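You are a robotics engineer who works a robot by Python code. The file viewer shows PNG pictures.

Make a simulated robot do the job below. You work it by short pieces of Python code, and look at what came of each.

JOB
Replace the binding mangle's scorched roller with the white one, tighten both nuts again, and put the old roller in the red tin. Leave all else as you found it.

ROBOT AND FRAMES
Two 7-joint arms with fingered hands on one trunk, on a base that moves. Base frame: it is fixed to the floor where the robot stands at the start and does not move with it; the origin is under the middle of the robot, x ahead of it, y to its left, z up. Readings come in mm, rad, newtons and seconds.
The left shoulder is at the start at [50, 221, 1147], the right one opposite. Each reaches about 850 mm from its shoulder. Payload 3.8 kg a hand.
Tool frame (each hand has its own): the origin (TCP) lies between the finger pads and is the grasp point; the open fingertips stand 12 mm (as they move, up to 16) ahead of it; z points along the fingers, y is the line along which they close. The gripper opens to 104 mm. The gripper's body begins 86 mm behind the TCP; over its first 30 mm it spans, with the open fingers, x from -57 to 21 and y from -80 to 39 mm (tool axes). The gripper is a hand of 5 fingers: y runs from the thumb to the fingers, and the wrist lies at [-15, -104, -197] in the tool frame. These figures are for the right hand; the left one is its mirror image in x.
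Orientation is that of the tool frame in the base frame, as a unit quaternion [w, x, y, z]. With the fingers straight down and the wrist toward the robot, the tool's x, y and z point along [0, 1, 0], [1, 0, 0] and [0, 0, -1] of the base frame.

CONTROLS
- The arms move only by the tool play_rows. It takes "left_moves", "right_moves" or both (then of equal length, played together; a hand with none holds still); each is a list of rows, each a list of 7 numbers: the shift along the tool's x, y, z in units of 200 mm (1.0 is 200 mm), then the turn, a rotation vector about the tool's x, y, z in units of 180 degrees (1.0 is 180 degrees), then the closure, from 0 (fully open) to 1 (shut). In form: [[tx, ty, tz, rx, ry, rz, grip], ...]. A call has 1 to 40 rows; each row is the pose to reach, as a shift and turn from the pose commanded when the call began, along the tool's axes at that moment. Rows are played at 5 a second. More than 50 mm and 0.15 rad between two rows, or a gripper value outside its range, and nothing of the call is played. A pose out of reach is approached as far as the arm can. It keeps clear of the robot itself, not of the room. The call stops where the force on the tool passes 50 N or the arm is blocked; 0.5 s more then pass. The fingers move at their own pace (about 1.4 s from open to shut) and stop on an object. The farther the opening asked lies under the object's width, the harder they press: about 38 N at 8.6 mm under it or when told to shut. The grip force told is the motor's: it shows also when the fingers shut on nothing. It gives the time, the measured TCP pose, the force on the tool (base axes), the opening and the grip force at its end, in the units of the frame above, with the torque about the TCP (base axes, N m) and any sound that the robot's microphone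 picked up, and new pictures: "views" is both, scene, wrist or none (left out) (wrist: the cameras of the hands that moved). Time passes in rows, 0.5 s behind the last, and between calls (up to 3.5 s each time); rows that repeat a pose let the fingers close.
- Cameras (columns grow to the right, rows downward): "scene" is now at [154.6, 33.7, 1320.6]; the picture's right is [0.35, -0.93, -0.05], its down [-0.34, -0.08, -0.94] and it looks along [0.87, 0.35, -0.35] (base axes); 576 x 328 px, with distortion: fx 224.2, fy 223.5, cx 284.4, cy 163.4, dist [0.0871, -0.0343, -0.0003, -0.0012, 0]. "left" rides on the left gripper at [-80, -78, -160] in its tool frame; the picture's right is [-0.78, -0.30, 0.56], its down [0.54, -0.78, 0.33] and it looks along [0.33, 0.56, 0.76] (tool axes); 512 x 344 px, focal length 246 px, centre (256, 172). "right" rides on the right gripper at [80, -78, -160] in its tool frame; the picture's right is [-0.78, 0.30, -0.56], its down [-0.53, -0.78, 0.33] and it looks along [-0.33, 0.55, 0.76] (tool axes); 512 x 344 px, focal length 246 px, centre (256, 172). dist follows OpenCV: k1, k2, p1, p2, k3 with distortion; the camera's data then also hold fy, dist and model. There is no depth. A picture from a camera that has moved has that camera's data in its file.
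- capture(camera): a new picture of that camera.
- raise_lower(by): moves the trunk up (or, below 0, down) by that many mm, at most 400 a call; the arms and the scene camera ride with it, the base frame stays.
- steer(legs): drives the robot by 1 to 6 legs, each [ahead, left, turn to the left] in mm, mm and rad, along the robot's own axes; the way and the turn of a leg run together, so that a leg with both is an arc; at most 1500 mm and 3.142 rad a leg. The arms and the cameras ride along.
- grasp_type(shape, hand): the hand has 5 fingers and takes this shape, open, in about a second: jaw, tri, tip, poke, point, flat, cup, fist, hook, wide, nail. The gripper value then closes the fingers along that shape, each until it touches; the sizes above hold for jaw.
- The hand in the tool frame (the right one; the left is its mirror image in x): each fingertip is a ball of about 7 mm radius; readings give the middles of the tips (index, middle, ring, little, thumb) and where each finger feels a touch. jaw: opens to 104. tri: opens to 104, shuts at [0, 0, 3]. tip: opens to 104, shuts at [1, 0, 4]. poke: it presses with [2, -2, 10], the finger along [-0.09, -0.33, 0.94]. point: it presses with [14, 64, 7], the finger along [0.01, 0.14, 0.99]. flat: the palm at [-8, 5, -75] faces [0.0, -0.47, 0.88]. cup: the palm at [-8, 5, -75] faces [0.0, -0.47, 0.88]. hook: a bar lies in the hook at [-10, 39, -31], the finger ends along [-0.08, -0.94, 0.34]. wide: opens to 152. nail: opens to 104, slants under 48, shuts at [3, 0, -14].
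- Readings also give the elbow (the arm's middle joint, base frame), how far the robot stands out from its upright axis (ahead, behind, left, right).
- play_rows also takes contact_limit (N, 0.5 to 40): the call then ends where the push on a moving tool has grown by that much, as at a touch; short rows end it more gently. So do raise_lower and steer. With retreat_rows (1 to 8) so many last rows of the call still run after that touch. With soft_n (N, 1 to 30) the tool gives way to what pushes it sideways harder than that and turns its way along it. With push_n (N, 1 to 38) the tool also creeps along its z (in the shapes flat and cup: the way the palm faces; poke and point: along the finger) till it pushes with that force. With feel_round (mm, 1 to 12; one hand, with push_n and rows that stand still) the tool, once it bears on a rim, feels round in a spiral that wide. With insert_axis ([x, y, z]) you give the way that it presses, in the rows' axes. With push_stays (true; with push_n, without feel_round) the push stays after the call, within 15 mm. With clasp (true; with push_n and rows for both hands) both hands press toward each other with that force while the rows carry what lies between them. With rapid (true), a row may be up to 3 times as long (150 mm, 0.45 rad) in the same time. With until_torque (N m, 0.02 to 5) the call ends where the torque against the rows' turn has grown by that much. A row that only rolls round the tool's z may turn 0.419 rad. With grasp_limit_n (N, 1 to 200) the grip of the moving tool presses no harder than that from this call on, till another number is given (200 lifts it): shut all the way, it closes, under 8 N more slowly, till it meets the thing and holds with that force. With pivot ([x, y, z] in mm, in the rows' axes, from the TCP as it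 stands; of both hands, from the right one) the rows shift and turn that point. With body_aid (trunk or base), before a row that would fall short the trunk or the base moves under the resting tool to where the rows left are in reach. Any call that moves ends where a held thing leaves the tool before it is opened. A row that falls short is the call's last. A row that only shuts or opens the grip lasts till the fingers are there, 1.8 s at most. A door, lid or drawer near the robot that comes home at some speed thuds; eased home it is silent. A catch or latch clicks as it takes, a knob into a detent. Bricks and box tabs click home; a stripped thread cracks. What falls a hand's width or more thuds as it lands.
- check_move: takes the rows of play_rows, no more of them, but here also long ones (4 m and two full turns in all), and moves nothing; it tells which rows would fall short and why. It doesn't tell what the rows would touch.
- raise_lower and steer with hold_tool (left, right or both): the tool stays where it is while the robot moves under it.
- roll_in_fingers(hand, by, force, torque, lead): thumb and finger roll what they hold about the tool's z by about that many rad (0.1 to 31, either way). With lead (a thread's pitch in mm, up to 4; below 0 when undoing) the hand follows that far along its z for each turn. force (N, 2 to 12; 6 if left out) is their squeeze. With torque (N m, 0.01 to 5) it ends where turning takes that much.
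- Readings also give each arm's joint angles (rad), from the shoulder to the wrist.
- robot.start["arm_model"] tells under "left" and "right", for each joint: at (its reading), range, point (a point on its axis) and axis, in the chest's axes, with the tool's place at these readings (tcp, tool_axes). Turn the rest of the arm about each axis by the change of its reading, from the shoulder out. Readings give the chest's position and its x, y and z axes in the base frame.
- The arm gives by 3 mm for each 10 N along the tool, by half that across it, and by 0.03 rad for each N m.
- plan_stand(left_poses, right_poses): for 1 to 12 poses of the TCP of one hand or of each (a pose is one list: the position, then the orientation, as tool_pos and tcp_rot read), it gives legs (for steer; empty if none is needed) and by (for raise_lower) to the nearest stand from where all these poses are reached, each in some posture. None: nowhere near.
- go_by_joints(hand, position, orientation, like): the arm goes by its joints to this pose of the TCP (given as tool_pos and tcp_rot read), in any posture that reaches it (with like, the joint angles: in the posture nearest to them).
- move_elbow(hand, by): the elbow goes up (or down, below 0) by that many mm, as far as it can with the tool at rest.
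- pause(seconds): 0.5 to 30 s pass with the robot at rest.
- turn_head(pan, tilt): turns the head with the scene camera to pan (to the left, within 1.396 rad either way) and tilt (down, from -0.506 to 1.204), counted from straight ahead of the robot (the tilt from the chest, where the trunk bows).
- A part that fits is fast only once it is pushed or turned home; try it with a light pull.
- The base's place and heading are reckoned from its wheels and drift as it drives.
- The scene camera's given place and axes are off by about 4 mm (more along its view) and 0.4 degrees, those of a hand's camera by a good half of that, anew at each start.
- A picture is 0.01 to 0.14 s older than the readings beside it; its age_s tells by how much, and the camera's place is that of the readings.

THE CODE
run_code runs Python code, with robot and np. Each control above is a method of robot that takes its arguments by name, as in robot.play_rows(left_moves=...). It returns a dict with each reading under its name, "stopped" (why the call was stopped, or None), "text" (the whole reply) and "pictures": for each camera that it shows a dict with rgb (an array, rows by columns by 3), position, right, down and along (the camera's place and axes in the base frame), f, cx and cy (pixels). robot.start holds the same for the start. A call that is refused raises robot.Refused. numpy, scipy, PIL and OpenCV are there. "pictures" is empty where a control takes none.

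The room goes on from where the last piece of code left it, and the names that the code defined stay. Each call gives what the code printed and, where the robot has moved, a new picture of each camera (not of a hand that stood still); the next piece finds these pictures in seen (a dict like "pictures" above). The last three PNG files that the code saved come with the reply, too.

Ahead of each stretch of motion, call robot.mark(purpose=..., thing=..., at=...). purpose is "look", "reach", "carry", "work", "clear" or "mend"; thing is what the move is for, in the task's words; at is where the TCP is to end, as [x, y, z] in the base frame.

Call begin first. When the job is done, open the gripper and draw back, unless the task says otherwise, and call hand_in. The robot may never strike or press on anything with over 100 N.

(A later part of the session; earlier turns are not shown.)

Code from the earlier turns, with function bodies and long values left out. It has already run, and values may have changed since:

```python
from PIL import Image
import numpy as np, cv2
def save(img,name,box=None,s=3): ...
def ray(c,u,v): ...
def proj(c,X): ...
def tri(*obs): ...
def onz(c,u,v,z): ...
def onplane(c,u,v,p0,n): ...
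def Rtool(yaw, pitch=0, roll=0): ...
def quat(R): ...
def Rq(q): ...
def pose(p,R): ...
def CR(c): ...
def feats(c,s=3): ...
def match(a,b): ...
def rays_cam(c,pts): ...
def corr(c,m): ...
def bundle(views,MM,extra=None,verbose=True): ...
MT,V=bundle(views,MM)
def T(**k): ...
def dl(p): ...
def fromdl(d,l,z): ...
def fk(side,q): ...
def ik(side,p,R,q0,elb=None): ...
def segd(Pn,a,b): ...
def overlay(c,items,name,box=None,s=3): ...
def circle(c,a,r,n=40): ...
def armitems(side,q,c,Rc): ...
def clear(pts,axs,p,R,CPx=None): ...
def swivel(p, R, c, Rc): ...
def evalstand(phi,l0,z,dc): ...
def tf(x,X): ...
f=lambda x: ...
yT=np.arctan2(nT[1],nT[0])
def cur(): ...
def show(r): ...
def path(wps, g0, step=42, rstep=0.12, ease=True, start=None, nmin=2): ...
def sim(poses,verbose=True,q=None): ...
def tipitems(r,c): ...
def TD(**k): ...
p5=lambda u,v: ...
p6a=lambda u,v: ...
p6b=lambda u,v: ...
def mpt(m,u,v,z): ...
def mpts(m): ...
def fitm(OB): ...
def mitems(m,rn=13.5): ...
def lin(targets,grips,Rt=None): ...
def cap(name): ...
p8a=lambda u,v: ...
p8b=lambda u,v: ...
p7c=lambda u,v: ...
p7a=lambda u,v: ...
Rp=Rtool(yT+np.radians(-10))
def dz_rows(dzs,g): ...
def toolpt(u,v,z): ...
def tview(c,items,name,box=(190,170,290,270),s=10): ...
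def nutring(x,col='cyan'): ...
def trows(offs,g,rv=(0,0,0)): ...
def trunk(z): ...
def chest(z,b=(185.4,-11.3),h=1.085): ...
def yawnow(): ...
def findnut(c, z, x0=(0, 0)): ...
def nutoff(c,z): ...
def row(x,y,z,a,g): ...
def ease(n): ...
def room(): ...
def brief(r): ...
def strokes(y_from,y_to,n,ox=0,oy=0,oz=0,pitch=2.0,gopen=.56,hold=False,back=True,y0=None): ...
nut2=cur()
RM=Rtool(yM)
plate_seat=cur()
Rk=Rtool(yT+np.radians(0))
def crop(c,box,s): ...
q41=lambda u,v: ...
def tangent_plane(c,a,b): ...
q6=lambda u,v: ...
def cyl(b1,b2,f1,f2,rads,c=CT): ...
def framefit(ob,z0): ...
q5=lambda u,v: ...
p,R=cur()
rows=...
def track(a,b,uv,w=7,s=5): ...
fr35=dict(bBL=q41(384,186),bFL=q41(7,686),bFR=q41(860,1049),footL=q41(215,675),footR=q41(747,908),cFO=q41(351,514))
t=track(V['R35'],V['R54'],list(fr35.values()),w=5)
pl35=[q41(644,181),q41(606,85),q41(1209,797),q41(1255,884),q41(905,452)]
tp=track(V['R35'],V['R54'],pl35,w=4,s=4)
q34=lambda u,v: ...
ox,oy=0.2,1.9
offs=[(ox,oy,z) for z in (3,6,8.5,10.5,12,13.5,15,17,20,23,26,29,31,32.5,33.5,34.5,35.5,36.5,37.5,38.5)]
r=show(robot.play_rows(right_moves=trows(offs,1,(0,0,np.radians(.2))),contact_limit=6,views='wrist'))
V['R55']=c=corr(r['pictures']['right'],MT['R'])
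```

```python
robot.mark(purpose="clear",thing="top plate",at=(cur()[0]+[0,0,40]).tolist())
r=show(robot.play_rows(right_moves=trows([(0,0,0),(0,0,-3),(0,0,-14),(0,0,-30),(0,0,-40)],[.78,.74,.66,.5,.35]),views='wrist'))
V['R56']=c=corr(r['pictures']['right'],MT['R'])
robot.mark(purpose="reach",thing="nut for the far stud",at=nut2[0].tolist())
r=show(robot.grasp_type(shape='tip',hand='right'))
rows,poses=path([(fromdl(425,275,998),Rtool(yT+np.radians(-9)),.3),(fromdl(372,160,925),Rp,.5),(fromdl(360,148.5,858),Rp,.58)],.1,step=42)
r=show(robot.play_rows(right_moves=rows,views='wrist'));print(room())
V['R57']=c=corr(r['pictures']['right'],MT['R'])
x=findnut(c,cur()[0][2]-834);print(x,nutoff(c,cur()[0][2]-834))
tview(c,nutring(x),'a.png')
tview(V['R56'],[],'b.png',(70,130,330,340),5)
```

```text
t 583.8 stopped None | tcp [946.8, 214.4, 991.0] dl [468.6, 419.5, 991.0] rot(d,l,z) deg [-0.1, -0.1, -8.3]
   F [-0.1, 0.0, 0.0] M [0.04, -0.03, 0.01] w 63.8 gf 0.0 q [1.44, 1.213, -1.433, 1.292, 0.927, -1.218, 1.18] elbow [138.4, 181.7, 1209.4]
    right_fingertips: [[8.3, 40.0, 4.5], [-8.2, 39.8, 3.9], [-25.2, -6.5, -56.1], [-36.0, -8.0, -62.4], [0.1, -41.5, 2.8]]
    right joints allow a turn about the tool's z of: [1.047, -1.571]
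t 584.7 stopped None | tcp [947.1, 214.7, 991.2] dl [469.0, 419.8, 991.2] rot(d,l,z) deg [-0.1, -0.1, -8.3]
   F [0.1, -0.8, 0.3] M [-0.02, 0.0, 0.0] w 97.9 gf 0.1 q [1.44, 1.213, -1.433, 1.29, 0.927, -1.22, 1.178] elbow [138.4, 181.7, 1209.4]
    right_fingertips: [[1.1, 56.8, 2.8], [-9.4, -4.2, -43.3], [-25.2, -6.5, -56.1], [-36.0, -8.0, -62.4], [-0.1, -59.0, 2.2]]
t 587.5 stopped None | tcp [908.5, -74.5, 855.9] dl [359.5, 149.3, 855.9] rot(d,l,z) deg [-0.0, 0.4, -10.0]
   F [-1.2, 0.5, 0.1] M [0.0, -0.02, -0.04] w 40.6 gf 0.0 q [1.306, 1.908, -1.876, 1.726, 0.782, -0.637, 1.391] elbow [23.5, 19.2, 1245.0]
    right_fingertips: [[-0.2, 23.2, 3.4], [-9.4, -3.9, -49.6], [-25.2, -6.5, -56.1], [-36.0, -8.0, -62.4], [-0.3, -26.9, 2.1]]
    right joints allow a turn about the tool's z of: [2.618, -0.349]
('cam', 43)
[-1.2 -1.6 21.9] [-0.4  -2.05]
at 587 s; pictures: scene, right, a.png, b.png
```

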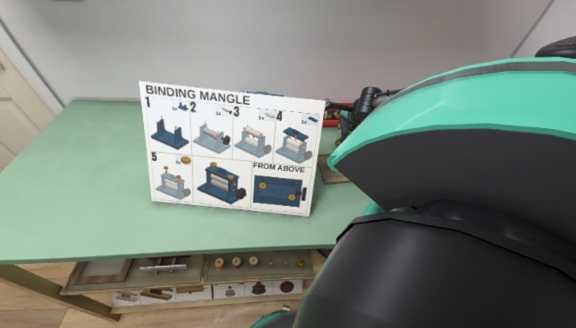

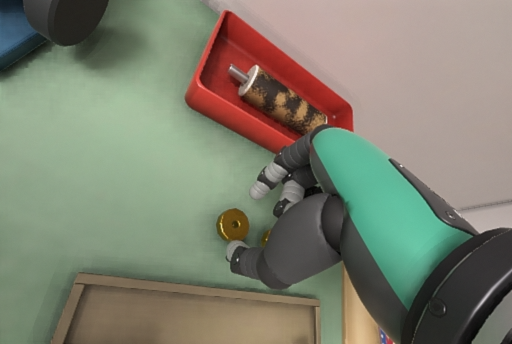

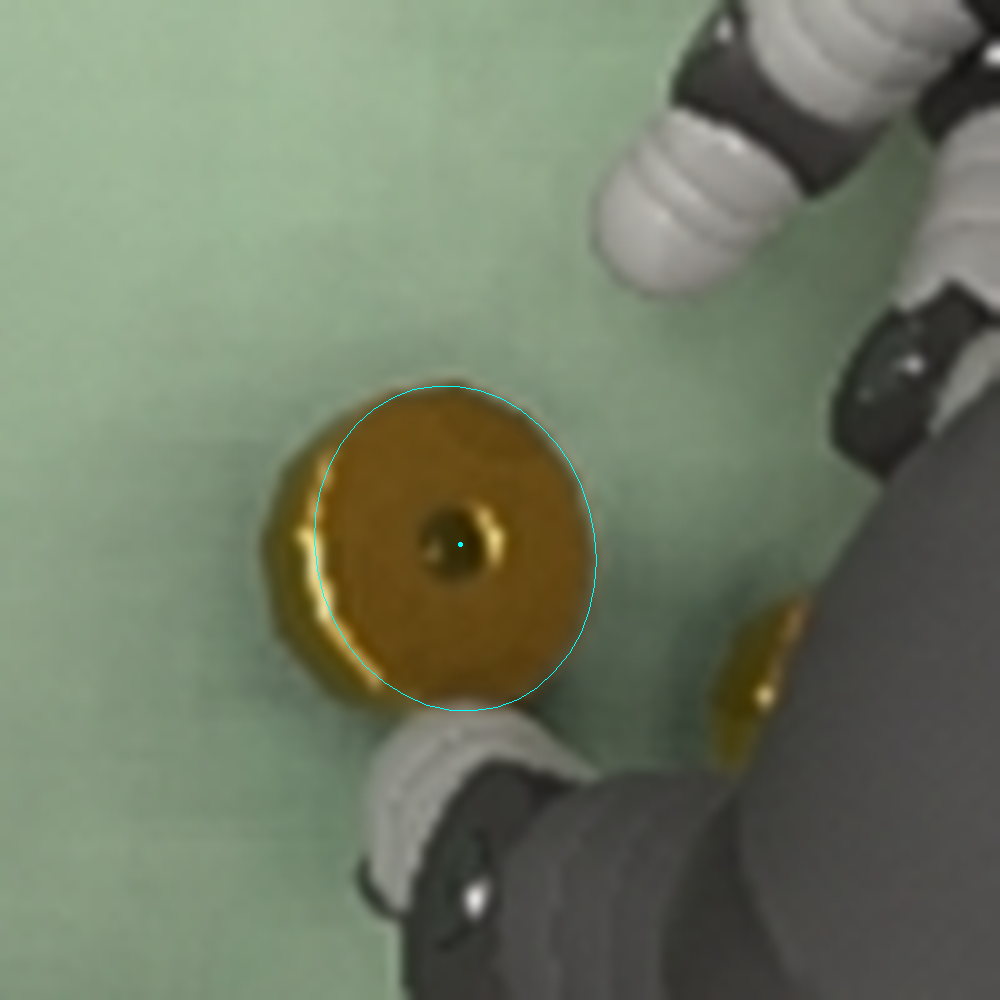

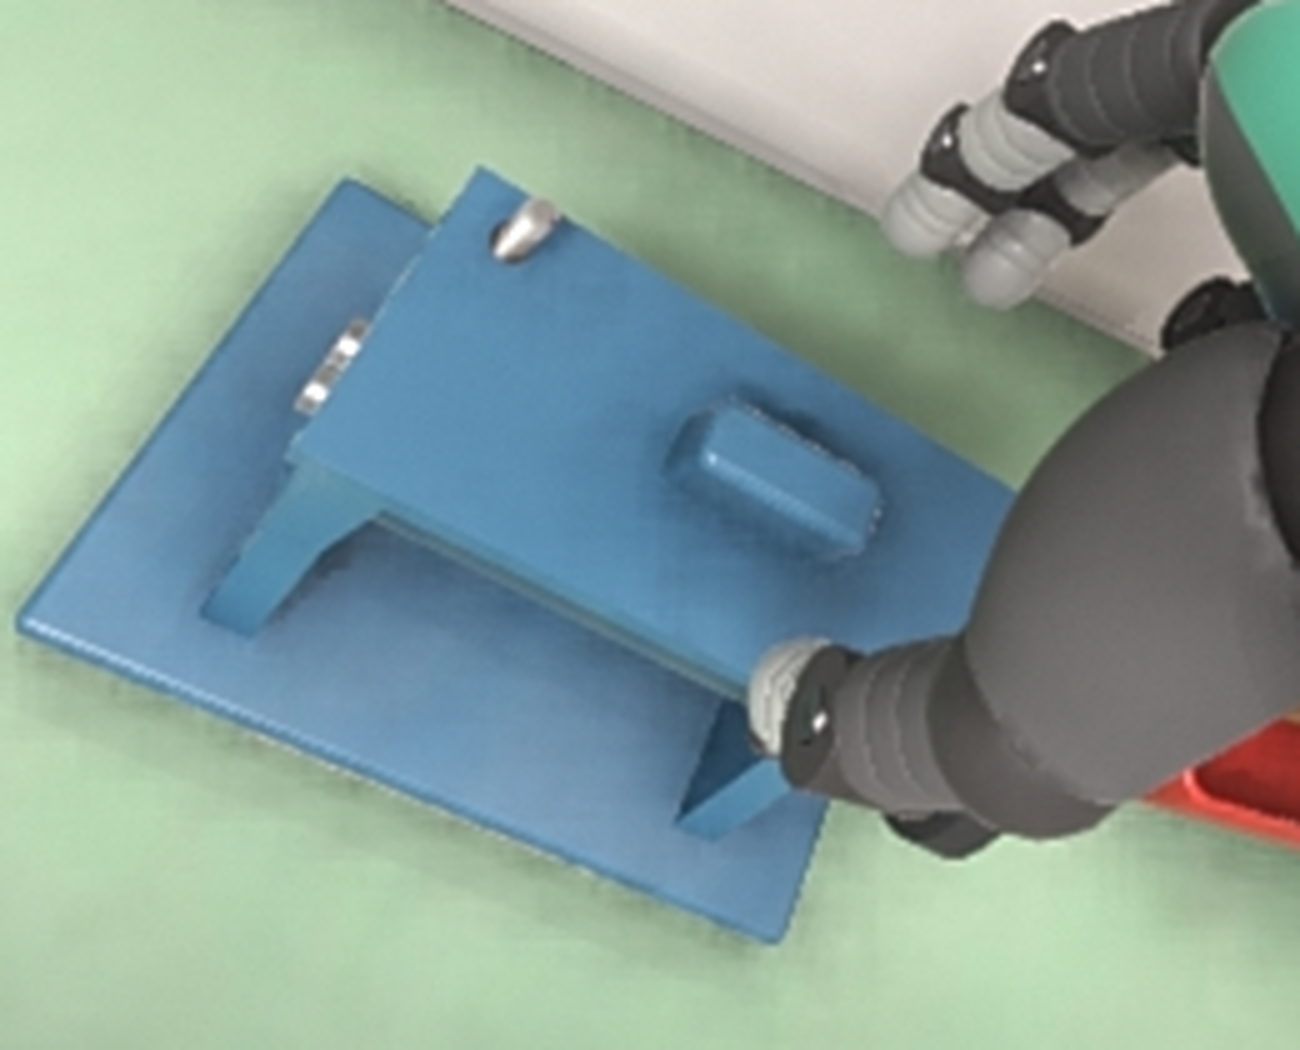

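```python
x=toolpt(190+45.6,170+54.3,22.8);print(x);ox,oy=x[0]+.2,x[1]+.6
r=show(robot.play_rows(right_moves=trows([(ox,oy,z) for z in (5,10,15,18,20,21,22,23,24,25,26,27,28)],[.6]+[.63]*12),contact_limit=3,views='wrist'))
V['R58']=c=corr(r['pictures']['right'],MT['R'])
tview(c,nutring([-.2,-.6,-1]),'a.png')
```

```text
[-1.2 -1.3 22.8]
t 590.8 stopped stopped in row 13 (right hand): the force on the tool changed by as much as was asked; the commanded pose now lies on the row's line, as far along as the tool got | tcp [910.2, -76.1, 832.9] dl [360.8, 147.3, 832.9] rot(d,l,z) deg [-0.1, 0.2, -10.0]
   F [0.0, -0.8, 0.5] M [0.03, -0.03, 0.0] w 38.3 gf 0.1 q [1.299, 1.855, -1.939, 1.677, 0.714, -0.586, 1.487] elbow [32.0, 26.3, 1240.1]
    right_fingertips: [[0.5, 25.4, 4.1], [-9.2, -4.0, -47.8], [-24.0, -7.1, -55.2], [-37.2, -7.5, -62.2], [0.3, -27.0, 3.8]]
    right_touch: [[2.3, 28.9, 11.9], -, -, -, -]
    right joints allow a turn about the tool's z of: [2.443, -0.349]
    stopped in row 13 (right hand): the force on the tool changed by as much as was asked; the commanded pose now lies on the row's line, as far along as the tool got
at 591 s; pictures: scene, right, a.png
```

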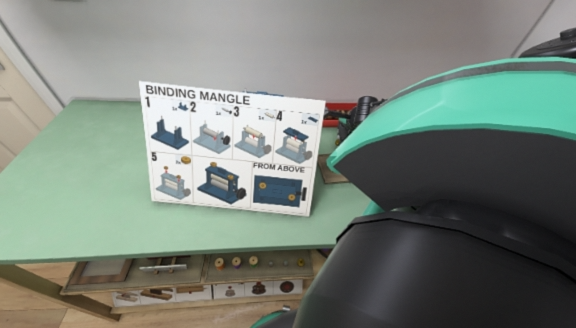

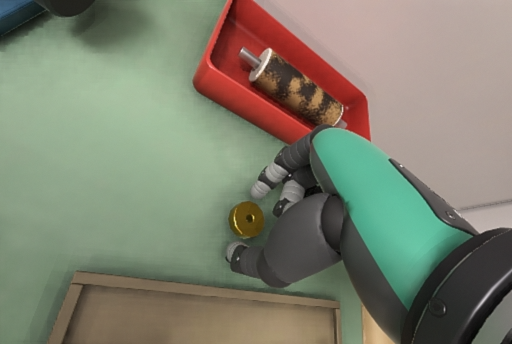

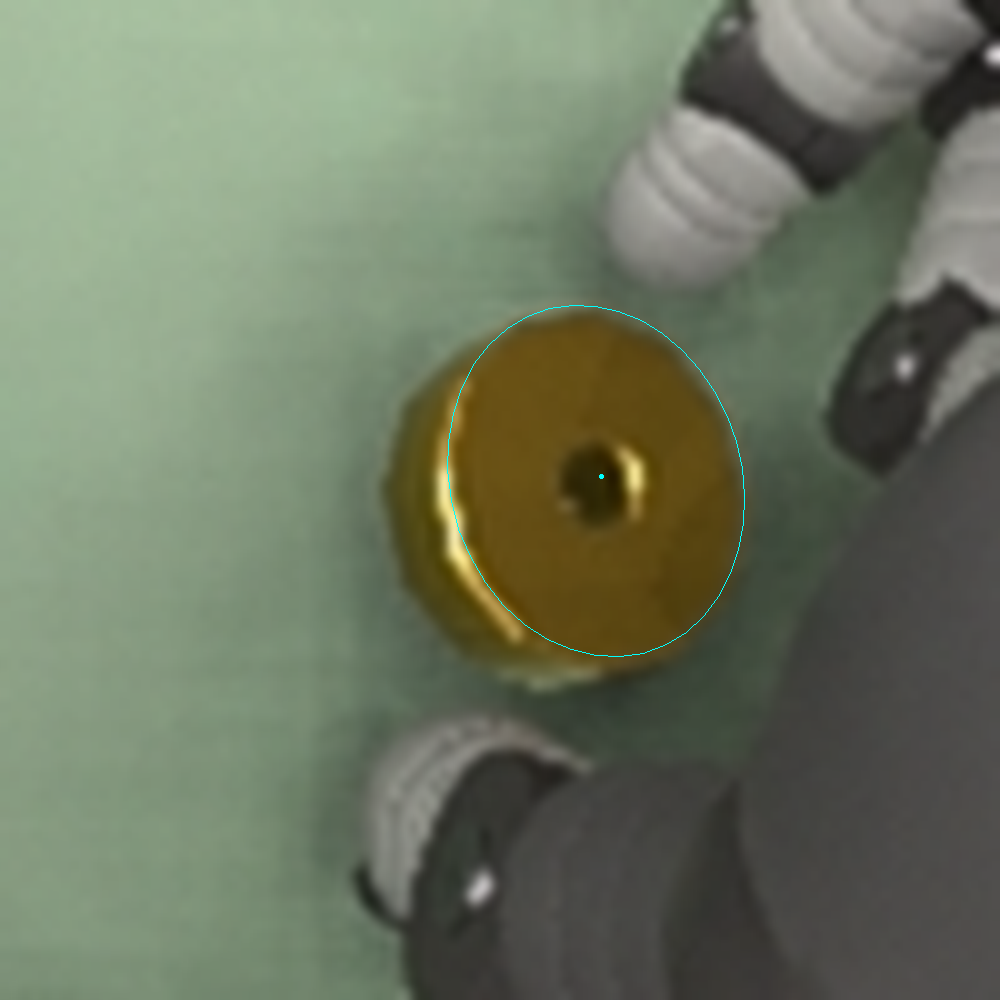

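```python
r=show(robot.play_rows(right_moves=trows([(0,0,-.3)]*3,1),grasp_limit_n=8))
assert 14<r['right_gripper_width']<30
robot.mark(purpose="carry",thing="nut, onto the far stud",at=fromdl(497,476,956).tolist())
p,R=cur();R52=Rtool(yT+np.radians(50))
rows,poses=path([(p+[0,0,25],R,1),(fromdl(372,160,925),Rp,1),(fromdl(425,275,1000),Rtool(yT+np.radians(-2)),1),(fromdl(475,420,1005),Rtool(yT+np.radians(28)),1),(fromdl(497,476,986),R52,1)],1,step=38)
sim(poses[-7:]);print(robot.check_move(right_moves=rows)['text'][:30])
```

```text
t 592.7 stopped None | tcp [910.2, -76.3, 833.1] dl [360.7, 147.1, 833.1] rot(d,l,z) deg [-0.1, 0.2, -10.0]
   F [-0.6, -0.7, 2.1] M [-0.01, -0.02, 0.0] w 20.1 gf 8.3 q [1.297, 1.855, -1.939, 1.677, 0.716, -0.586, 1.485] elbow [32.0, 26.3, 1240.1]
    right_mean force: [0.18, -0.37, 1.33]
    right_fingertips: [[0.2, 16.7, 4.0], [-8.2, -3.7, -56.7], [-25.3, -5.6, -62.8], [-35.8, -6.1, -68.4], [0.3, -18.3, 3.1]]
    right_touch: [[1.2, 14.4, 6.7], -, -, -, [-1.1, -14.0, 3.3]]
    right joints allow a turn about the tool's z of: [2.443, -0.349]
[458.0, 371.0, 1004.0] err 0 [1.44, 1.46, -1.45, 1.43, 1.17, -0.96, 0.67] elbow [112.0, 115.0, 1224.0] fore 103
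[469.0, 402.0, 1005.0] err 0 [1.45, 1.37, -1.44, 1.31, 1.26, -0.93, 0.48] elbow [125.0, 138.0, 1220.0] fore 101
[477.0, 426.0, 1005.0] err 0 [1.45, 1.29, -1.43, 1.2, 1.36, -0.9, 0.29] elbow [134.0, 160.0, 1217.0] fore 98
[485.0, 446.0, 1001.0] err 0 [1.45, 1.2, -1.41, 1.07, 1.47, -0.89, 0.08] elbow [141.0, 183.0, 1213.0] elb 92
[492.0, 463.0, 994.0] err 0 [1.44, 1.12, -1.38, 0.93, 1.58, -0.89, -0.15] elbow [146.0, 208.0, 1208.0] elb 72
[496.0, 473.0, 989.0] err 0 [1.43, 1.05, -1.36, 0.82, 1.66, -0.9, -0.31] elbow [149.0, 227.0, 1204.0] elb 60
[497.0, 476.0, 986.0] err 0 [1.42, 1.02, -1.34, 0.76, 1.69, -0.91, -0.39] elbow [149.0, 235.0, 1202.0] elb 55
every row is in reach
right fi
at 593 s; pictures: scene, right
```

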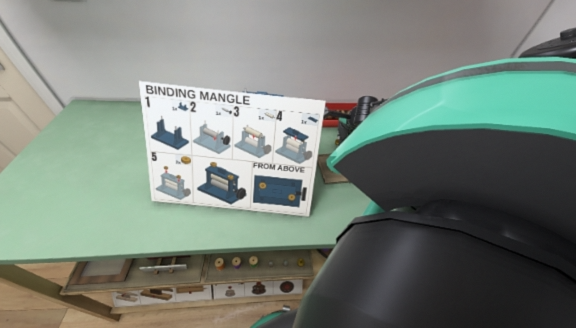

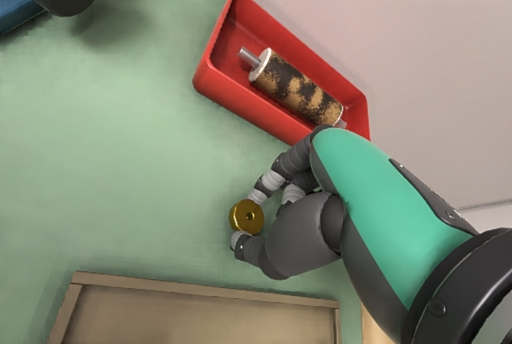

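```python
r=show(robot.play_rows(right_moves=rows,views='wrist'));print(room())
V['R59']=c=corr(r['pictures']['right'],MT['R'])
tview(c,nutring([-.2,-.6,-1]),'a.png',(160,170,290,270),9)
```

```text
t 596.4 stopped None | tcp [959.3, 278.3, 987.1] dl [496.6, 478.3, 987.1] rot(d,l,z) deg [0.3, -0.4, 50.0]
   F [0.5, 0.5, -1.3] M [-0.01, 0.01, 0.0] w 18.9 gf 8.1 q [1.393, 1.028, -1.283, 0.784, 1.655, -0.92, -0.379] elbow [149.3, 231.4, 1196.9]
    right_fingertips: [[0.2, 16.7, 4.0], [-8.2, -2.8, -59.2], [-24.5, -5.4, -65.2], [-36.3, -5.4, -70.8], [0.3, -18.3, 3.1]]
    right_touch: [[1.3, 13.5, 4.2], -, -, -, [-0.4, -12.8, 3.4]]
    right joints allow a turn about the tool's z of: [1.571, -0.175]
('elb', 54)
at 596 s; pictures: scene, right, a.png
```

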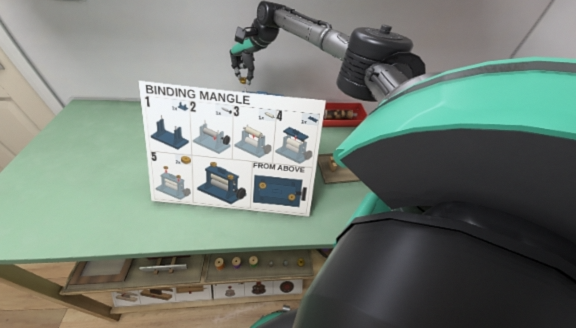

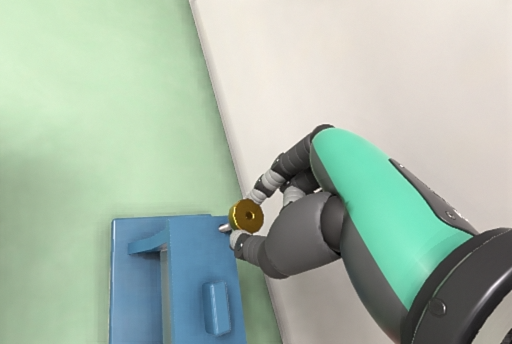

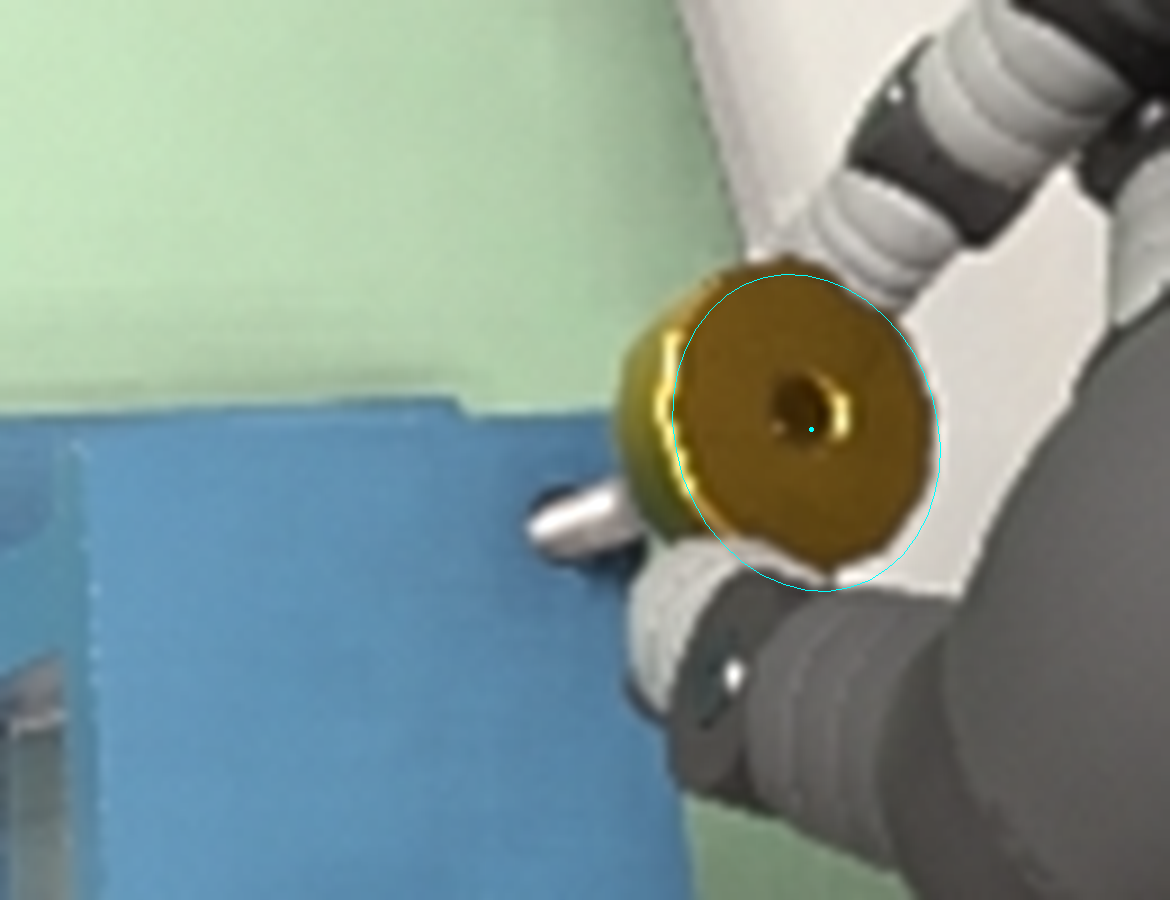

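```python
q9=lambda u,v:(160+u/9,170+v/9)
for nm,nutpx,nz,stpx,tz in (('ref',(772,428),.5,(555,517),986.2),('now',(805,413),-1.2,(558,532),987.1)):
    a=toolpt(*q9(*nutpx),nz);b=toolpt(*q9(*stpx),tz-938.3);print(nm,a,b,(b-a)[:2])
print(track(V['R28'],V['R59'],[(113,215),(130,243),(167,215),(210,283),(222,227)],w=4,s=6)-np.c_[[(113,215),(130,243),(167,215),(210,283),(222,227)],np.zeros(5)])
```

```text
ref [ 2.6 -1.7  0.5] [-0.2 -0.3 47.9] [-2.8  1.4]
now [ 1.   0.3 -1.2] [-1.5 -1.2 48.8] [-2.5 -1.5]
[[-1.125       4.375       0.94098008]
 [-0.125       4.375       0.97830886]
 [-1.          3.          0.98566514]
 [ 2.375       2.125       0.90987283]
 [ 0.125       1.875       0.9275136 ]]
at 596 s; pictures: none, as the robot has not moved
```

```python
r=show(robot.move_elbow(hand='right',by=35))
c=cap('R60')
t=track(V['R59'],c,[(222,229),(249.4,215.9)],w=4,s=4);print(t)
st=np.array(q9(558,532))+t[0,:2]-[222,229];nu=t[1,:2]
a=toolpt(*nu,-1.2);b=toolpt(*st,48.6);print(a,b,(b-a)[:2])
tview(c,nutring(a)+[(circle(b,[0,0,1],3),'red','line'),(circle(b-[0,0,15],[0,0,1],3),'red','line')],'a.png',(200,190,280,250),15)
```

```text
t 598.0 stopped None | tcp [959.3, 278.3, 987.0] dl [496.6, 478.3, 987.0] rot(d,l,z) deg [0.4, -0.5, 49.9]
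   F [-0.5, 1.0, -1.2] M [-0.04, 0.02, -0.01] w 18.9 gf 8.0 q [1.393, 1.03, -1.285, 0.787, 1.655, -0.918, -0.377] elbow [149.3, 231.4, 1196.9]
    right_fingertips: [[0.2, 16.7, 4.0], [-8.2, -2.8, -59.2], [-24.5, -5.4, -65.2], [-36.3, -5.4, -70.8], [0.3, -18.3, 3.1]]
    right_touch: [[1.6, 12.8, 4.4], -, -, -, [0.0, -13.0, 2.2]]
[[221.875      228.5          0.99234694]
 [249.4        215.9          0.99443972]]
[ 1.   0.3 -1.2] [-1.1 -0.9 48.6] [-2.1 -1.2]
at 598 s; pictures: scene, a.png
```

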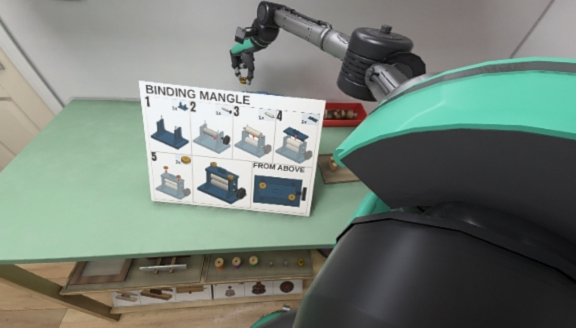

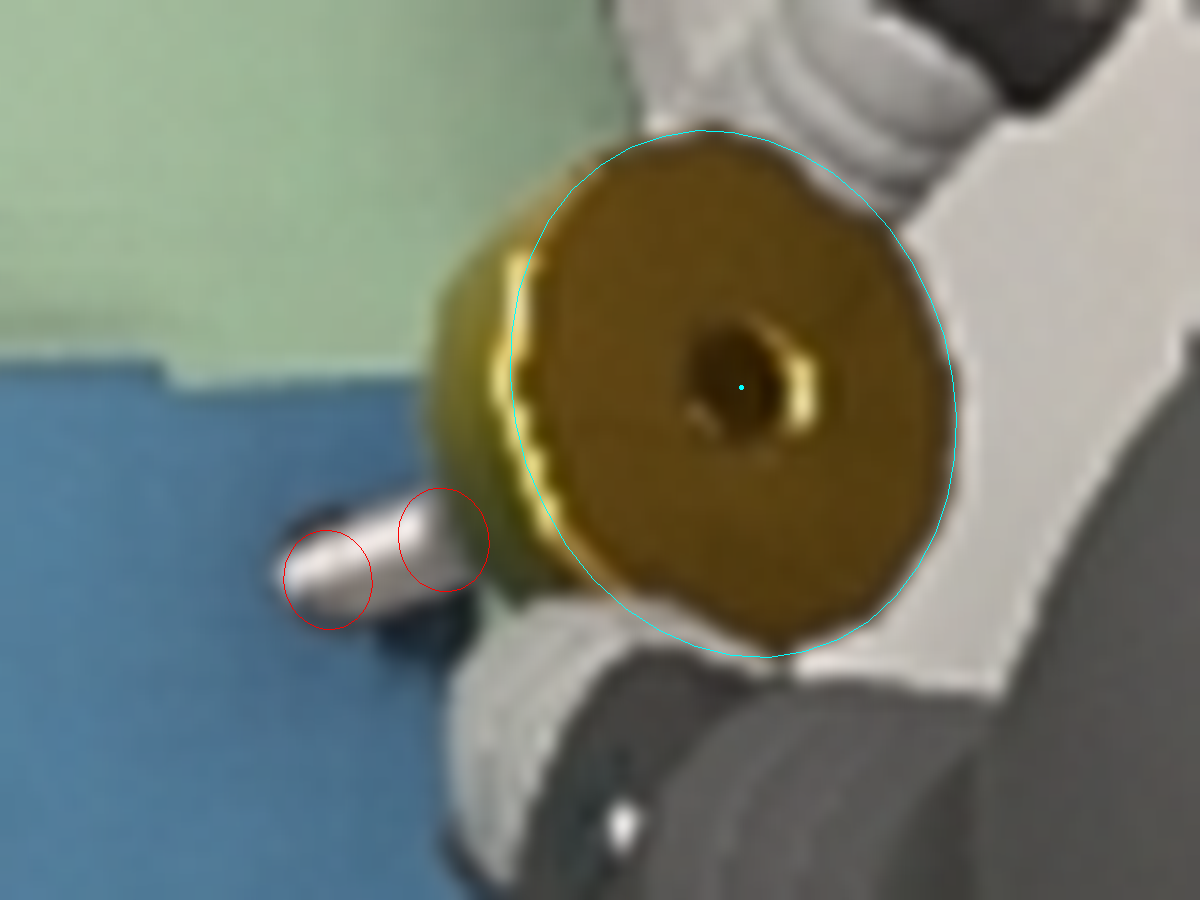

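```python
ox,oy=-1.9,-1.0
offs=[(ox,oy,z) for z in (4,9,14,18,20.5,22,23,24,25,26,27.5,29,30.5,32,33,34,35,36)]
r=show(robot.play_rows(right_moves=trows(offs,1),contact_limit=3,views='wrist'));print(room())
V['R61']=c=corr(r['pictures']['right'],MT['R'])
tview(c,nutring([1,.3,-1.2]),'a.png',(200,185,285,255),14)
```

```text
t 601.2 stopped stopped in row 13 (right hand): the force on the tool changed by as much as was asked; the commanded pose now lies on the row's line, as far along as the tool got | tcp [960.1, 274.4, 958.8] dl [496.4, 474.3, 958.8] rot(d,l,z) deg [0.1, -0.2, 49.9]
   F [1.9, 0.1, -0.5] M [0.02, -0.02, -0.01] w 18.7 gf 8.1 q [1.337, 1.002, -1.265, 0.74, 1.674, -0.88, -0.417] elbow [146.8, 240.7, 1186.5]
    right_fingertips: [[0.0, 17.9, 3.8], [-8.2, -2.8, -59.2], [-24.5, -5.4, -65.2], [-36.3, -5.4, -70.8], [0.1, -17.4, 3.4]]
    right_touch: [[0.2, 13.8, 4.1], -, -, -, [0.1, -12.8, 3.2]]
    right joints allow a turn about the tool's z of: [1.571, -0.175]
    stopped in row 13 (right hand): the force on the tool changed by as much as was asked; the commanded pose now lies on the row's line, as far along as the tool got
('elb', 46)
at 601 s; pictures: scene, right, a.png
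```

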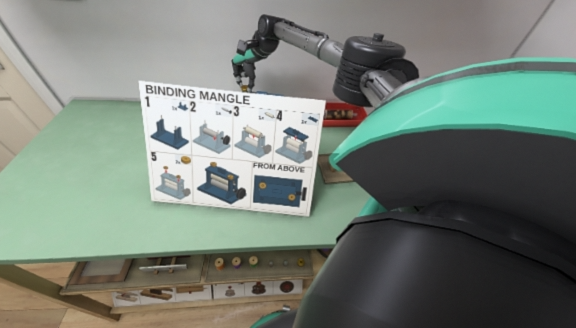

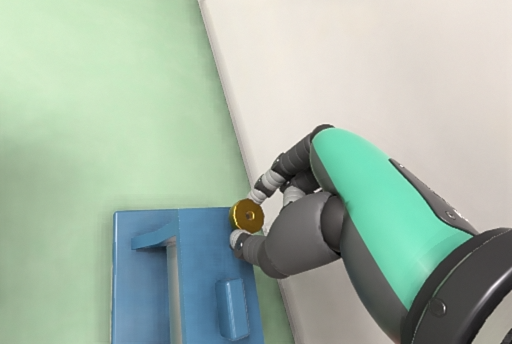

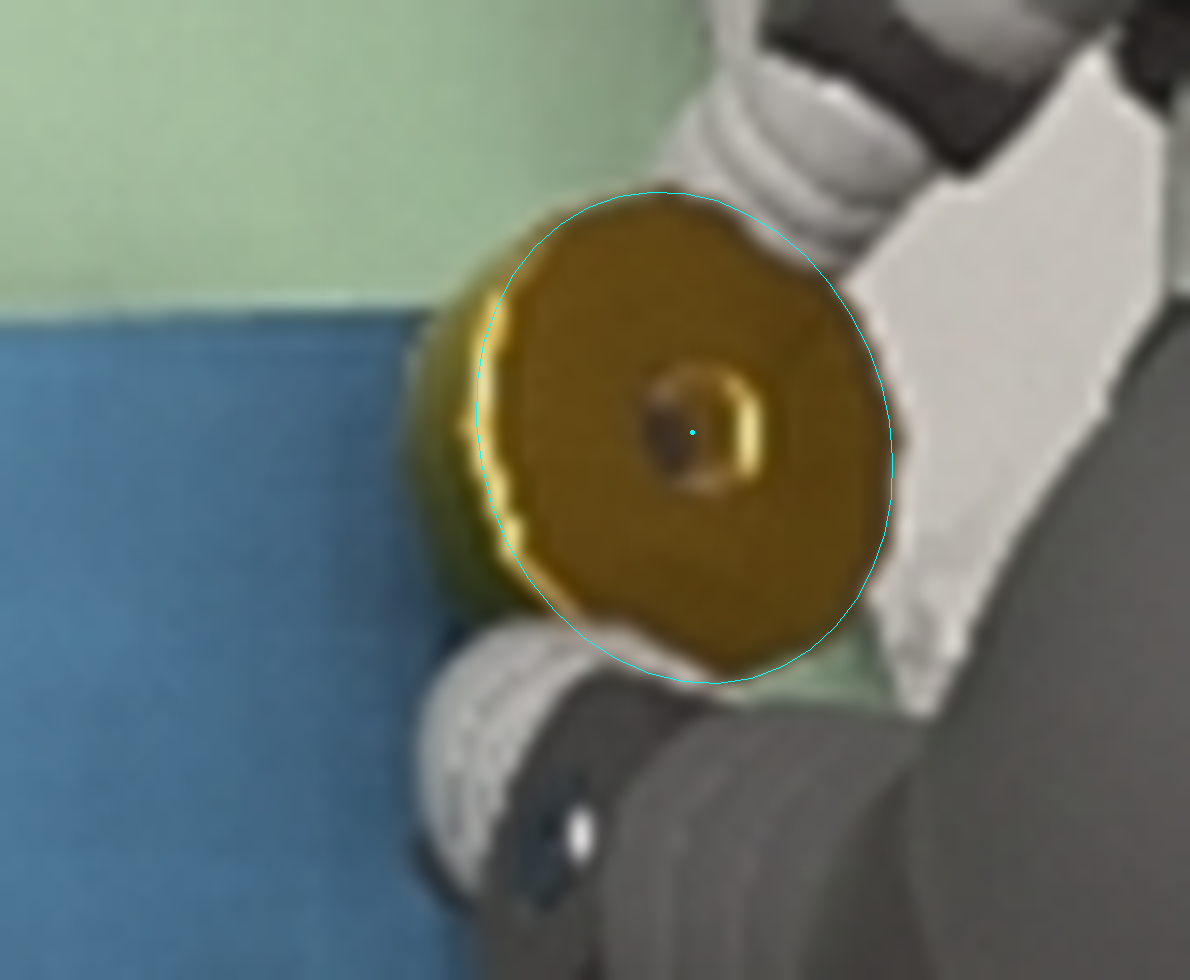

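```python
robot.mark(purpose="work",thing="screw on and tighten the far nut",at=fromdl(497,475,950).tolist())
p,R=cur();o=R.T@[.5,0,0]
y0=yawnow();m=8
rows=[row(o[0],o[1],0,0,1)]*5+[row(o[0],o[1],0,np.radians(78)*e,1) for e in ease(m)]
r=show(robot.play_rows(right_moves=rows,push_n=3,views='wrist'));print(room())
V['R62']=c=corr(r['pictures']['right'],MT['R'])
tview(c,nutring([1,.3,-1.2]),'a.png',(200,185,285,255),14)
```

```text
t 604.2 stopped None | tcp [959.5, 275.6, 954.0] dl [496.2, 475.6, 954.0] rot(d,l,z) deg [0.5, 0.1, -27.8]
   F [-1.6, -1.6, 1.4] M [-0.04, -0.03, 0.05] w 18.7 gf 8.0 q [1.428, 0.801, -1.429, 0.759, 0.843, -1.302, 1.4] elbow [146.4, 299.6, 1191.3]
    right_fingertips: [[-0.5, 17.3, 3.9], [-8.2, -2.8, -59.2], [-24.5, -5.4, -65.2], [-36.3, -5.4, -70.8], [0.6, -17.5, 3.1]]
    right_touch: [[1.2, 12.7, 3.9], -, -, -, [-0.4, -13.3, 2.8]]
    right joints allow a turn about the tool's z of: [0.175, -1.571]
('elb', 47)
at 604 s; pictures: scene, right, a.png
```

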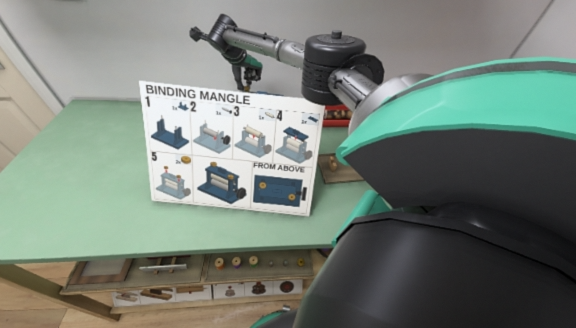

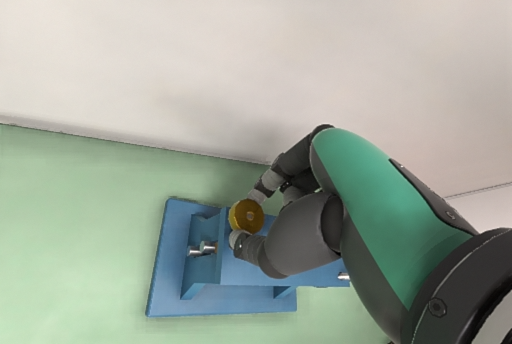

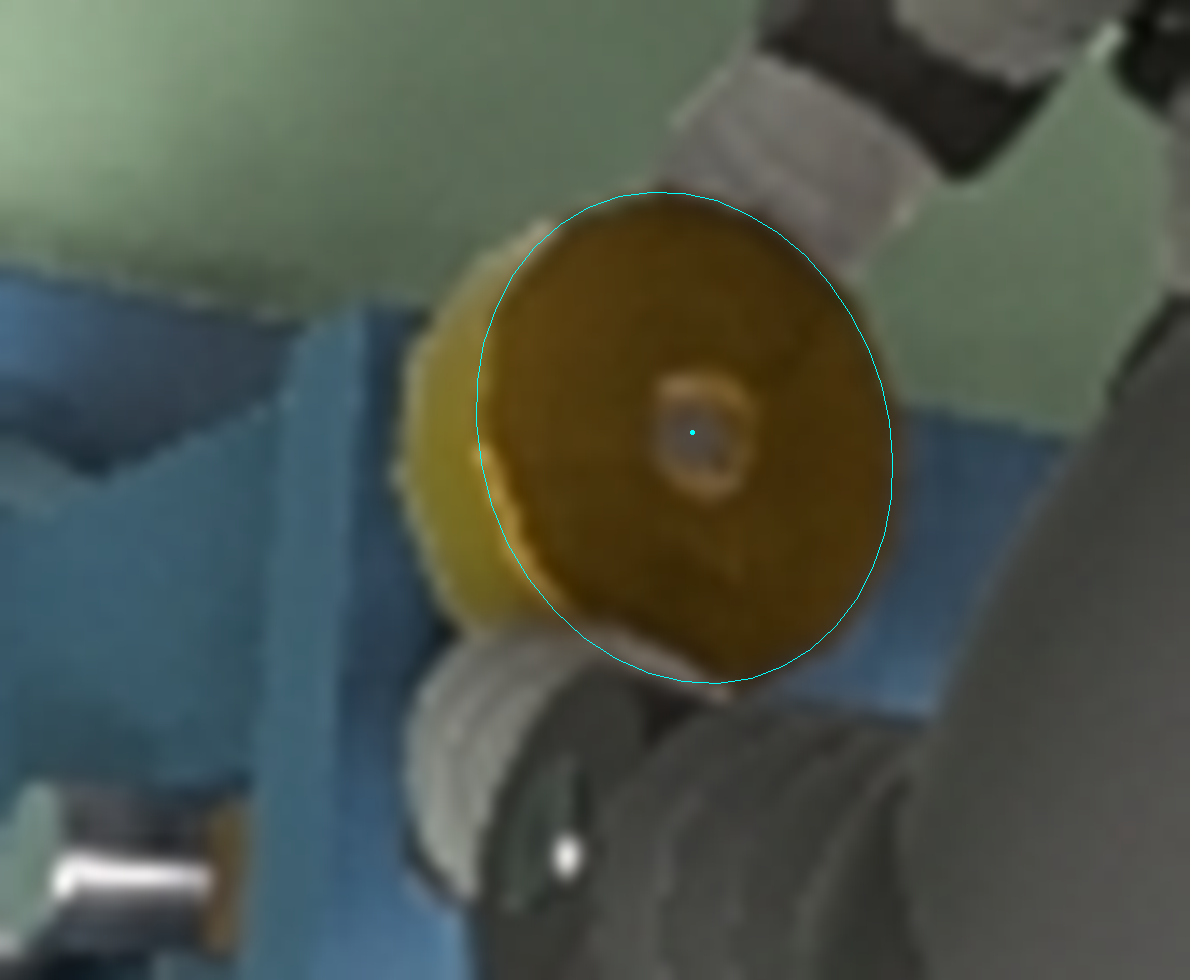

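```python
def cw(y_from,y_to,n,ox=0,oy=0,oz=0,lead=1.3,press=0.,gopen=.58):
    y0=yawnow();A=lambda y:-np.radians(y-y0);rows=[row(0,0,0,0,gopen)];z=oz;ycur=y0;zl=0
    for k in range(n):
        m=max(2,int(np.ceil(abs(np.radians(y_from-ycur))/.3+.9)))
        for i,e in enumerate(ease(m)):
            f=(i+1)/m;fo=f if k==0 else 1
            rows.append(row(ox*fo,oy*fo,zl+(z-zl)*f,A(ycur+(y_from-ycur)*e),gopen))
        ycur=y_from;rows+=[row(ox,oy,z,A(ycur),1)]
        m=int(np.ceil(abs(np.radians(y_to-ycur))/.24+.9));dz=-lead*(y_to-ycur)/360
        rows+=[row(ox,oy,z+dz*e+press*min(1,2*e),A(ycur+(y_to-ycur)*e),1) for e in ease(m)];z+=dz;ycur=y_to;zl=z+press
        if k<n-1: rows+=[row(ox,oy,zl,A(ycur),gopen)]
    return rows
turnsL=1
p,R=cur();o=R.T@[-.4,-.4,0]
r=brief(robot.play_rows(right_moves=cw(50,-28,2,o[0],o[1],-.8,press=.7),grasp_limit_n=9,views='wrist'));turnsL+=2
V['R63']=corr(r['pictures']['right'],MT['R'])
if r['stopped'] is None and room()[1]>35:
    r=brief(robot.play_rows(right_moves=cw(50,-28,2,0,0,-.7,press=.5),views='wrist'));turnsL+=2
V['R64']=c=corr(r['pictures']['right'],MT['R'])
im=Image.new('RGB',(1440,560));[im.paste(crop(V[n],(220,188,280,258),8),(480*i,0)) for i,n in enumerate(('R62','R63','R64'))];im.save('a.png')
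```

```text
t 615.8 None [495.5, 476.2, 952.8] yaw -28 F [0.1, 0.5, 1.0] M [-0.04, -0.02, 0.01] w 22.7 gf 8.6 elb z 1190.3 ('elb', 49) [[0.4, 14.2, 4.3], None, None, None, [1.4, -13.4, 3.5]] []
t 626.9 None [496.9, 475.3, 953.1] yaw -28 F [0.4, 0.4, 0.1] M [0.01, 0.01, 0.01] w 19.9 gf 9.8 elb z 1196.5 ('elb', 49) [[0.2, 12.9, 4.7], None, None, None, [1.2, -12.9, 3.1]] []
at 627 s; pictures: scene, a.png
```

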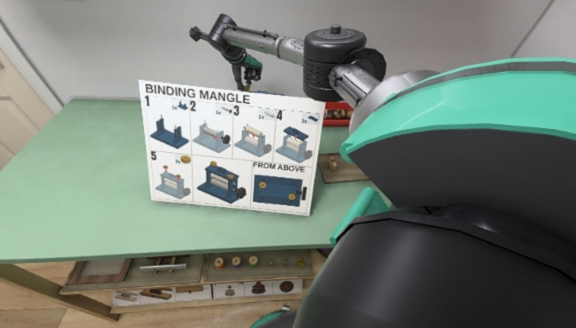

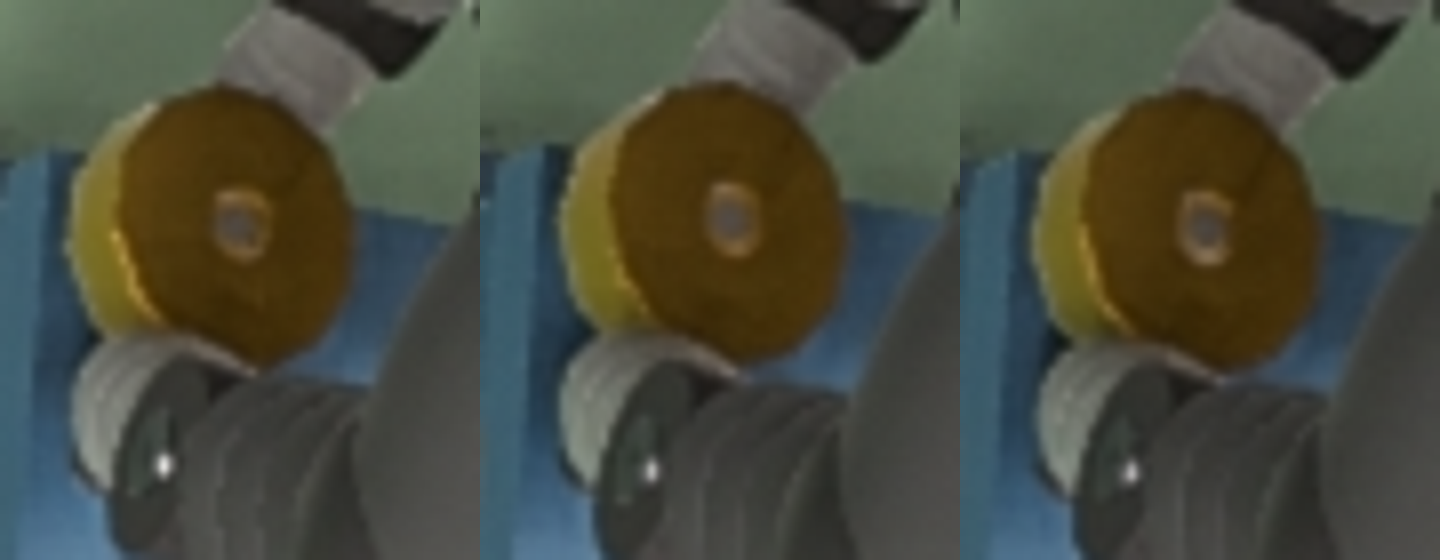

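```python
for k in range(3):
    r=brief(robot.play_rows(right_moves=cw(50,-28,2,0,0,-.5 if k==0 else 0,lead=1.5),until_torque=0.15,views='wrist'));turnsL+=2
    V['R65%d'%k]=c=corr(r['pictures']['right'],MT['R'])
    if r['stopped'] or room()[1]<35: break
im=Image.new('RGB',(1440,560));[im.paste(crop(V[n],(220,188,280,258),8),(480*i,0)) for i,n in enumerate(['R65%d'%j for j in range(k+1)])];im.save('a.png');print(turnsL)
```

```text
t 638.2 None [496.5, 475.7, 951.9] yaw -28 F [-1.3, 1.4, 0.1] M [0.01, 0.01, 0.04] w 21.6 gf 9.3 elb z 1197.5 ('elb', 50) [[0.9, 13.1, 4.3], None, None, None, [-1.1, -11.9, 3.4]] []
t 649.1 None [498.0, 475.4, 950.0] yaw -28 F [-0.3, 3.3, 0.5] M [-0.03, 0.0, 0.03] w 24.1 gf 5.9 elb z 1199.7 ('elb', 52) [[-0.9, 12.4, 4.2], None, None, None, [1.7, -14.3, 1.8]] []
t 660.7 None [496.7, 475.5, 948.7] yaw -28 F [0.2, 2.7, 0.7] M [0.01, 0.01, 0.05] w 21.2 gf 9.4 elb z 1204.3 ('elb', 54) [[0.0, 12.8, 4.0], None, None, None, [0.8, -12.7, 3.1]] []
11
at 661 s; pictures: scene, a.png
```

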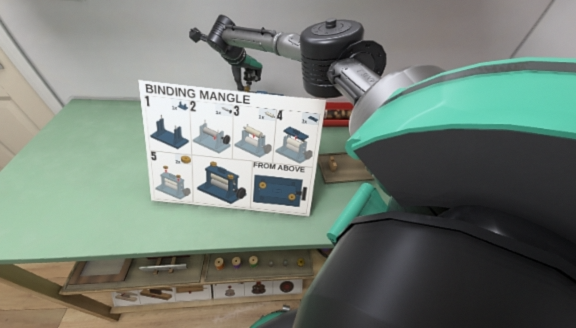

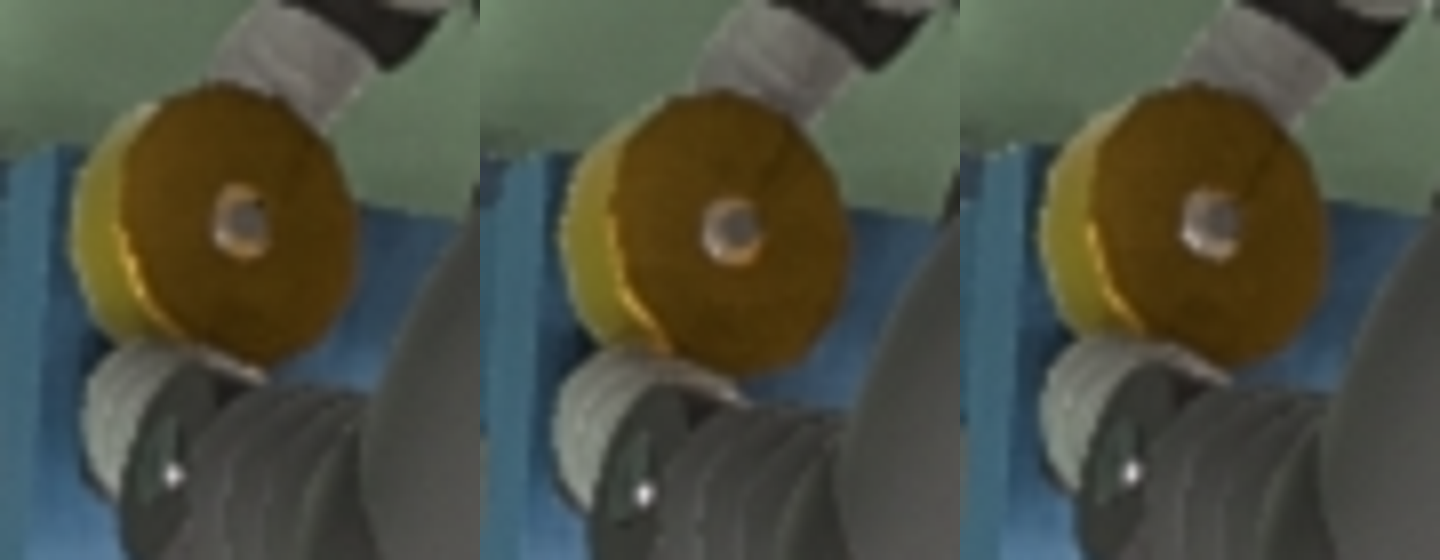

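```python
for k in range(3):
    p,R=cur();o=R.T@[0,.5,0] if k==0 else [0,0]
    r=brief(robot.play_rows(right_moves=cw(50,-28,2,o[0],o[1],-.5 if k==0 else 0,lead=0),until_torque=0.13,grasp_limit_n=12,views='wrist'));turnsL+=2
    V['R66%d'%k]=c=corr(r['pictures']['right'],MT['R'])
    if r['stopped'] or room()[1]<35 or abs(r['right_moment'][2])>.09: break
im=Image.new('RGB',(1440,560));[im.paste(crop(V[n],(220,188,280,258),8),(480*i,0)) for i,n in enumerate(['R66%d'%j for j in range(k+1)])];im.save('a.png');print(turnsL)
```

```text
t 672.2 None [497.5, 475.3, 952.0] yaw -28 F [0.1, -0.5, 0.1] M [0.0, 0.01, 0.04] w 20.7 gf 12.3 elb z 1206.2 ('elb', 57) [[1.6, 12.3, 4.0], None, None, None, [0.2, -14.3, 3.5]] []
t 683.4 None [495.4, 475.0, 949.6] yaw -28 F [-0.9, -2.1, 0.6] M [0.02, -0.02, 0.04] w 22.5 gf 12.1 elb z 1207.3 ('elb', 59) [[0.8, 13.9, 4.2], None, None, None, [2.2, -13.7, 2.8]] []
t 694.7 None [496.1, 476.0, 950.8] yaw -28 F [-1.0, -0.6, -1.0] M [0.02, 0.04, 0.01] w 23.5 gf 12.2 elb z 1214.7 ('elb', 62) [[0.3, 14.1, 4.3], None, None, None, [0.7, -13.1, 2.2]] []
17
at 695 s; pictures: scene, a.png
```

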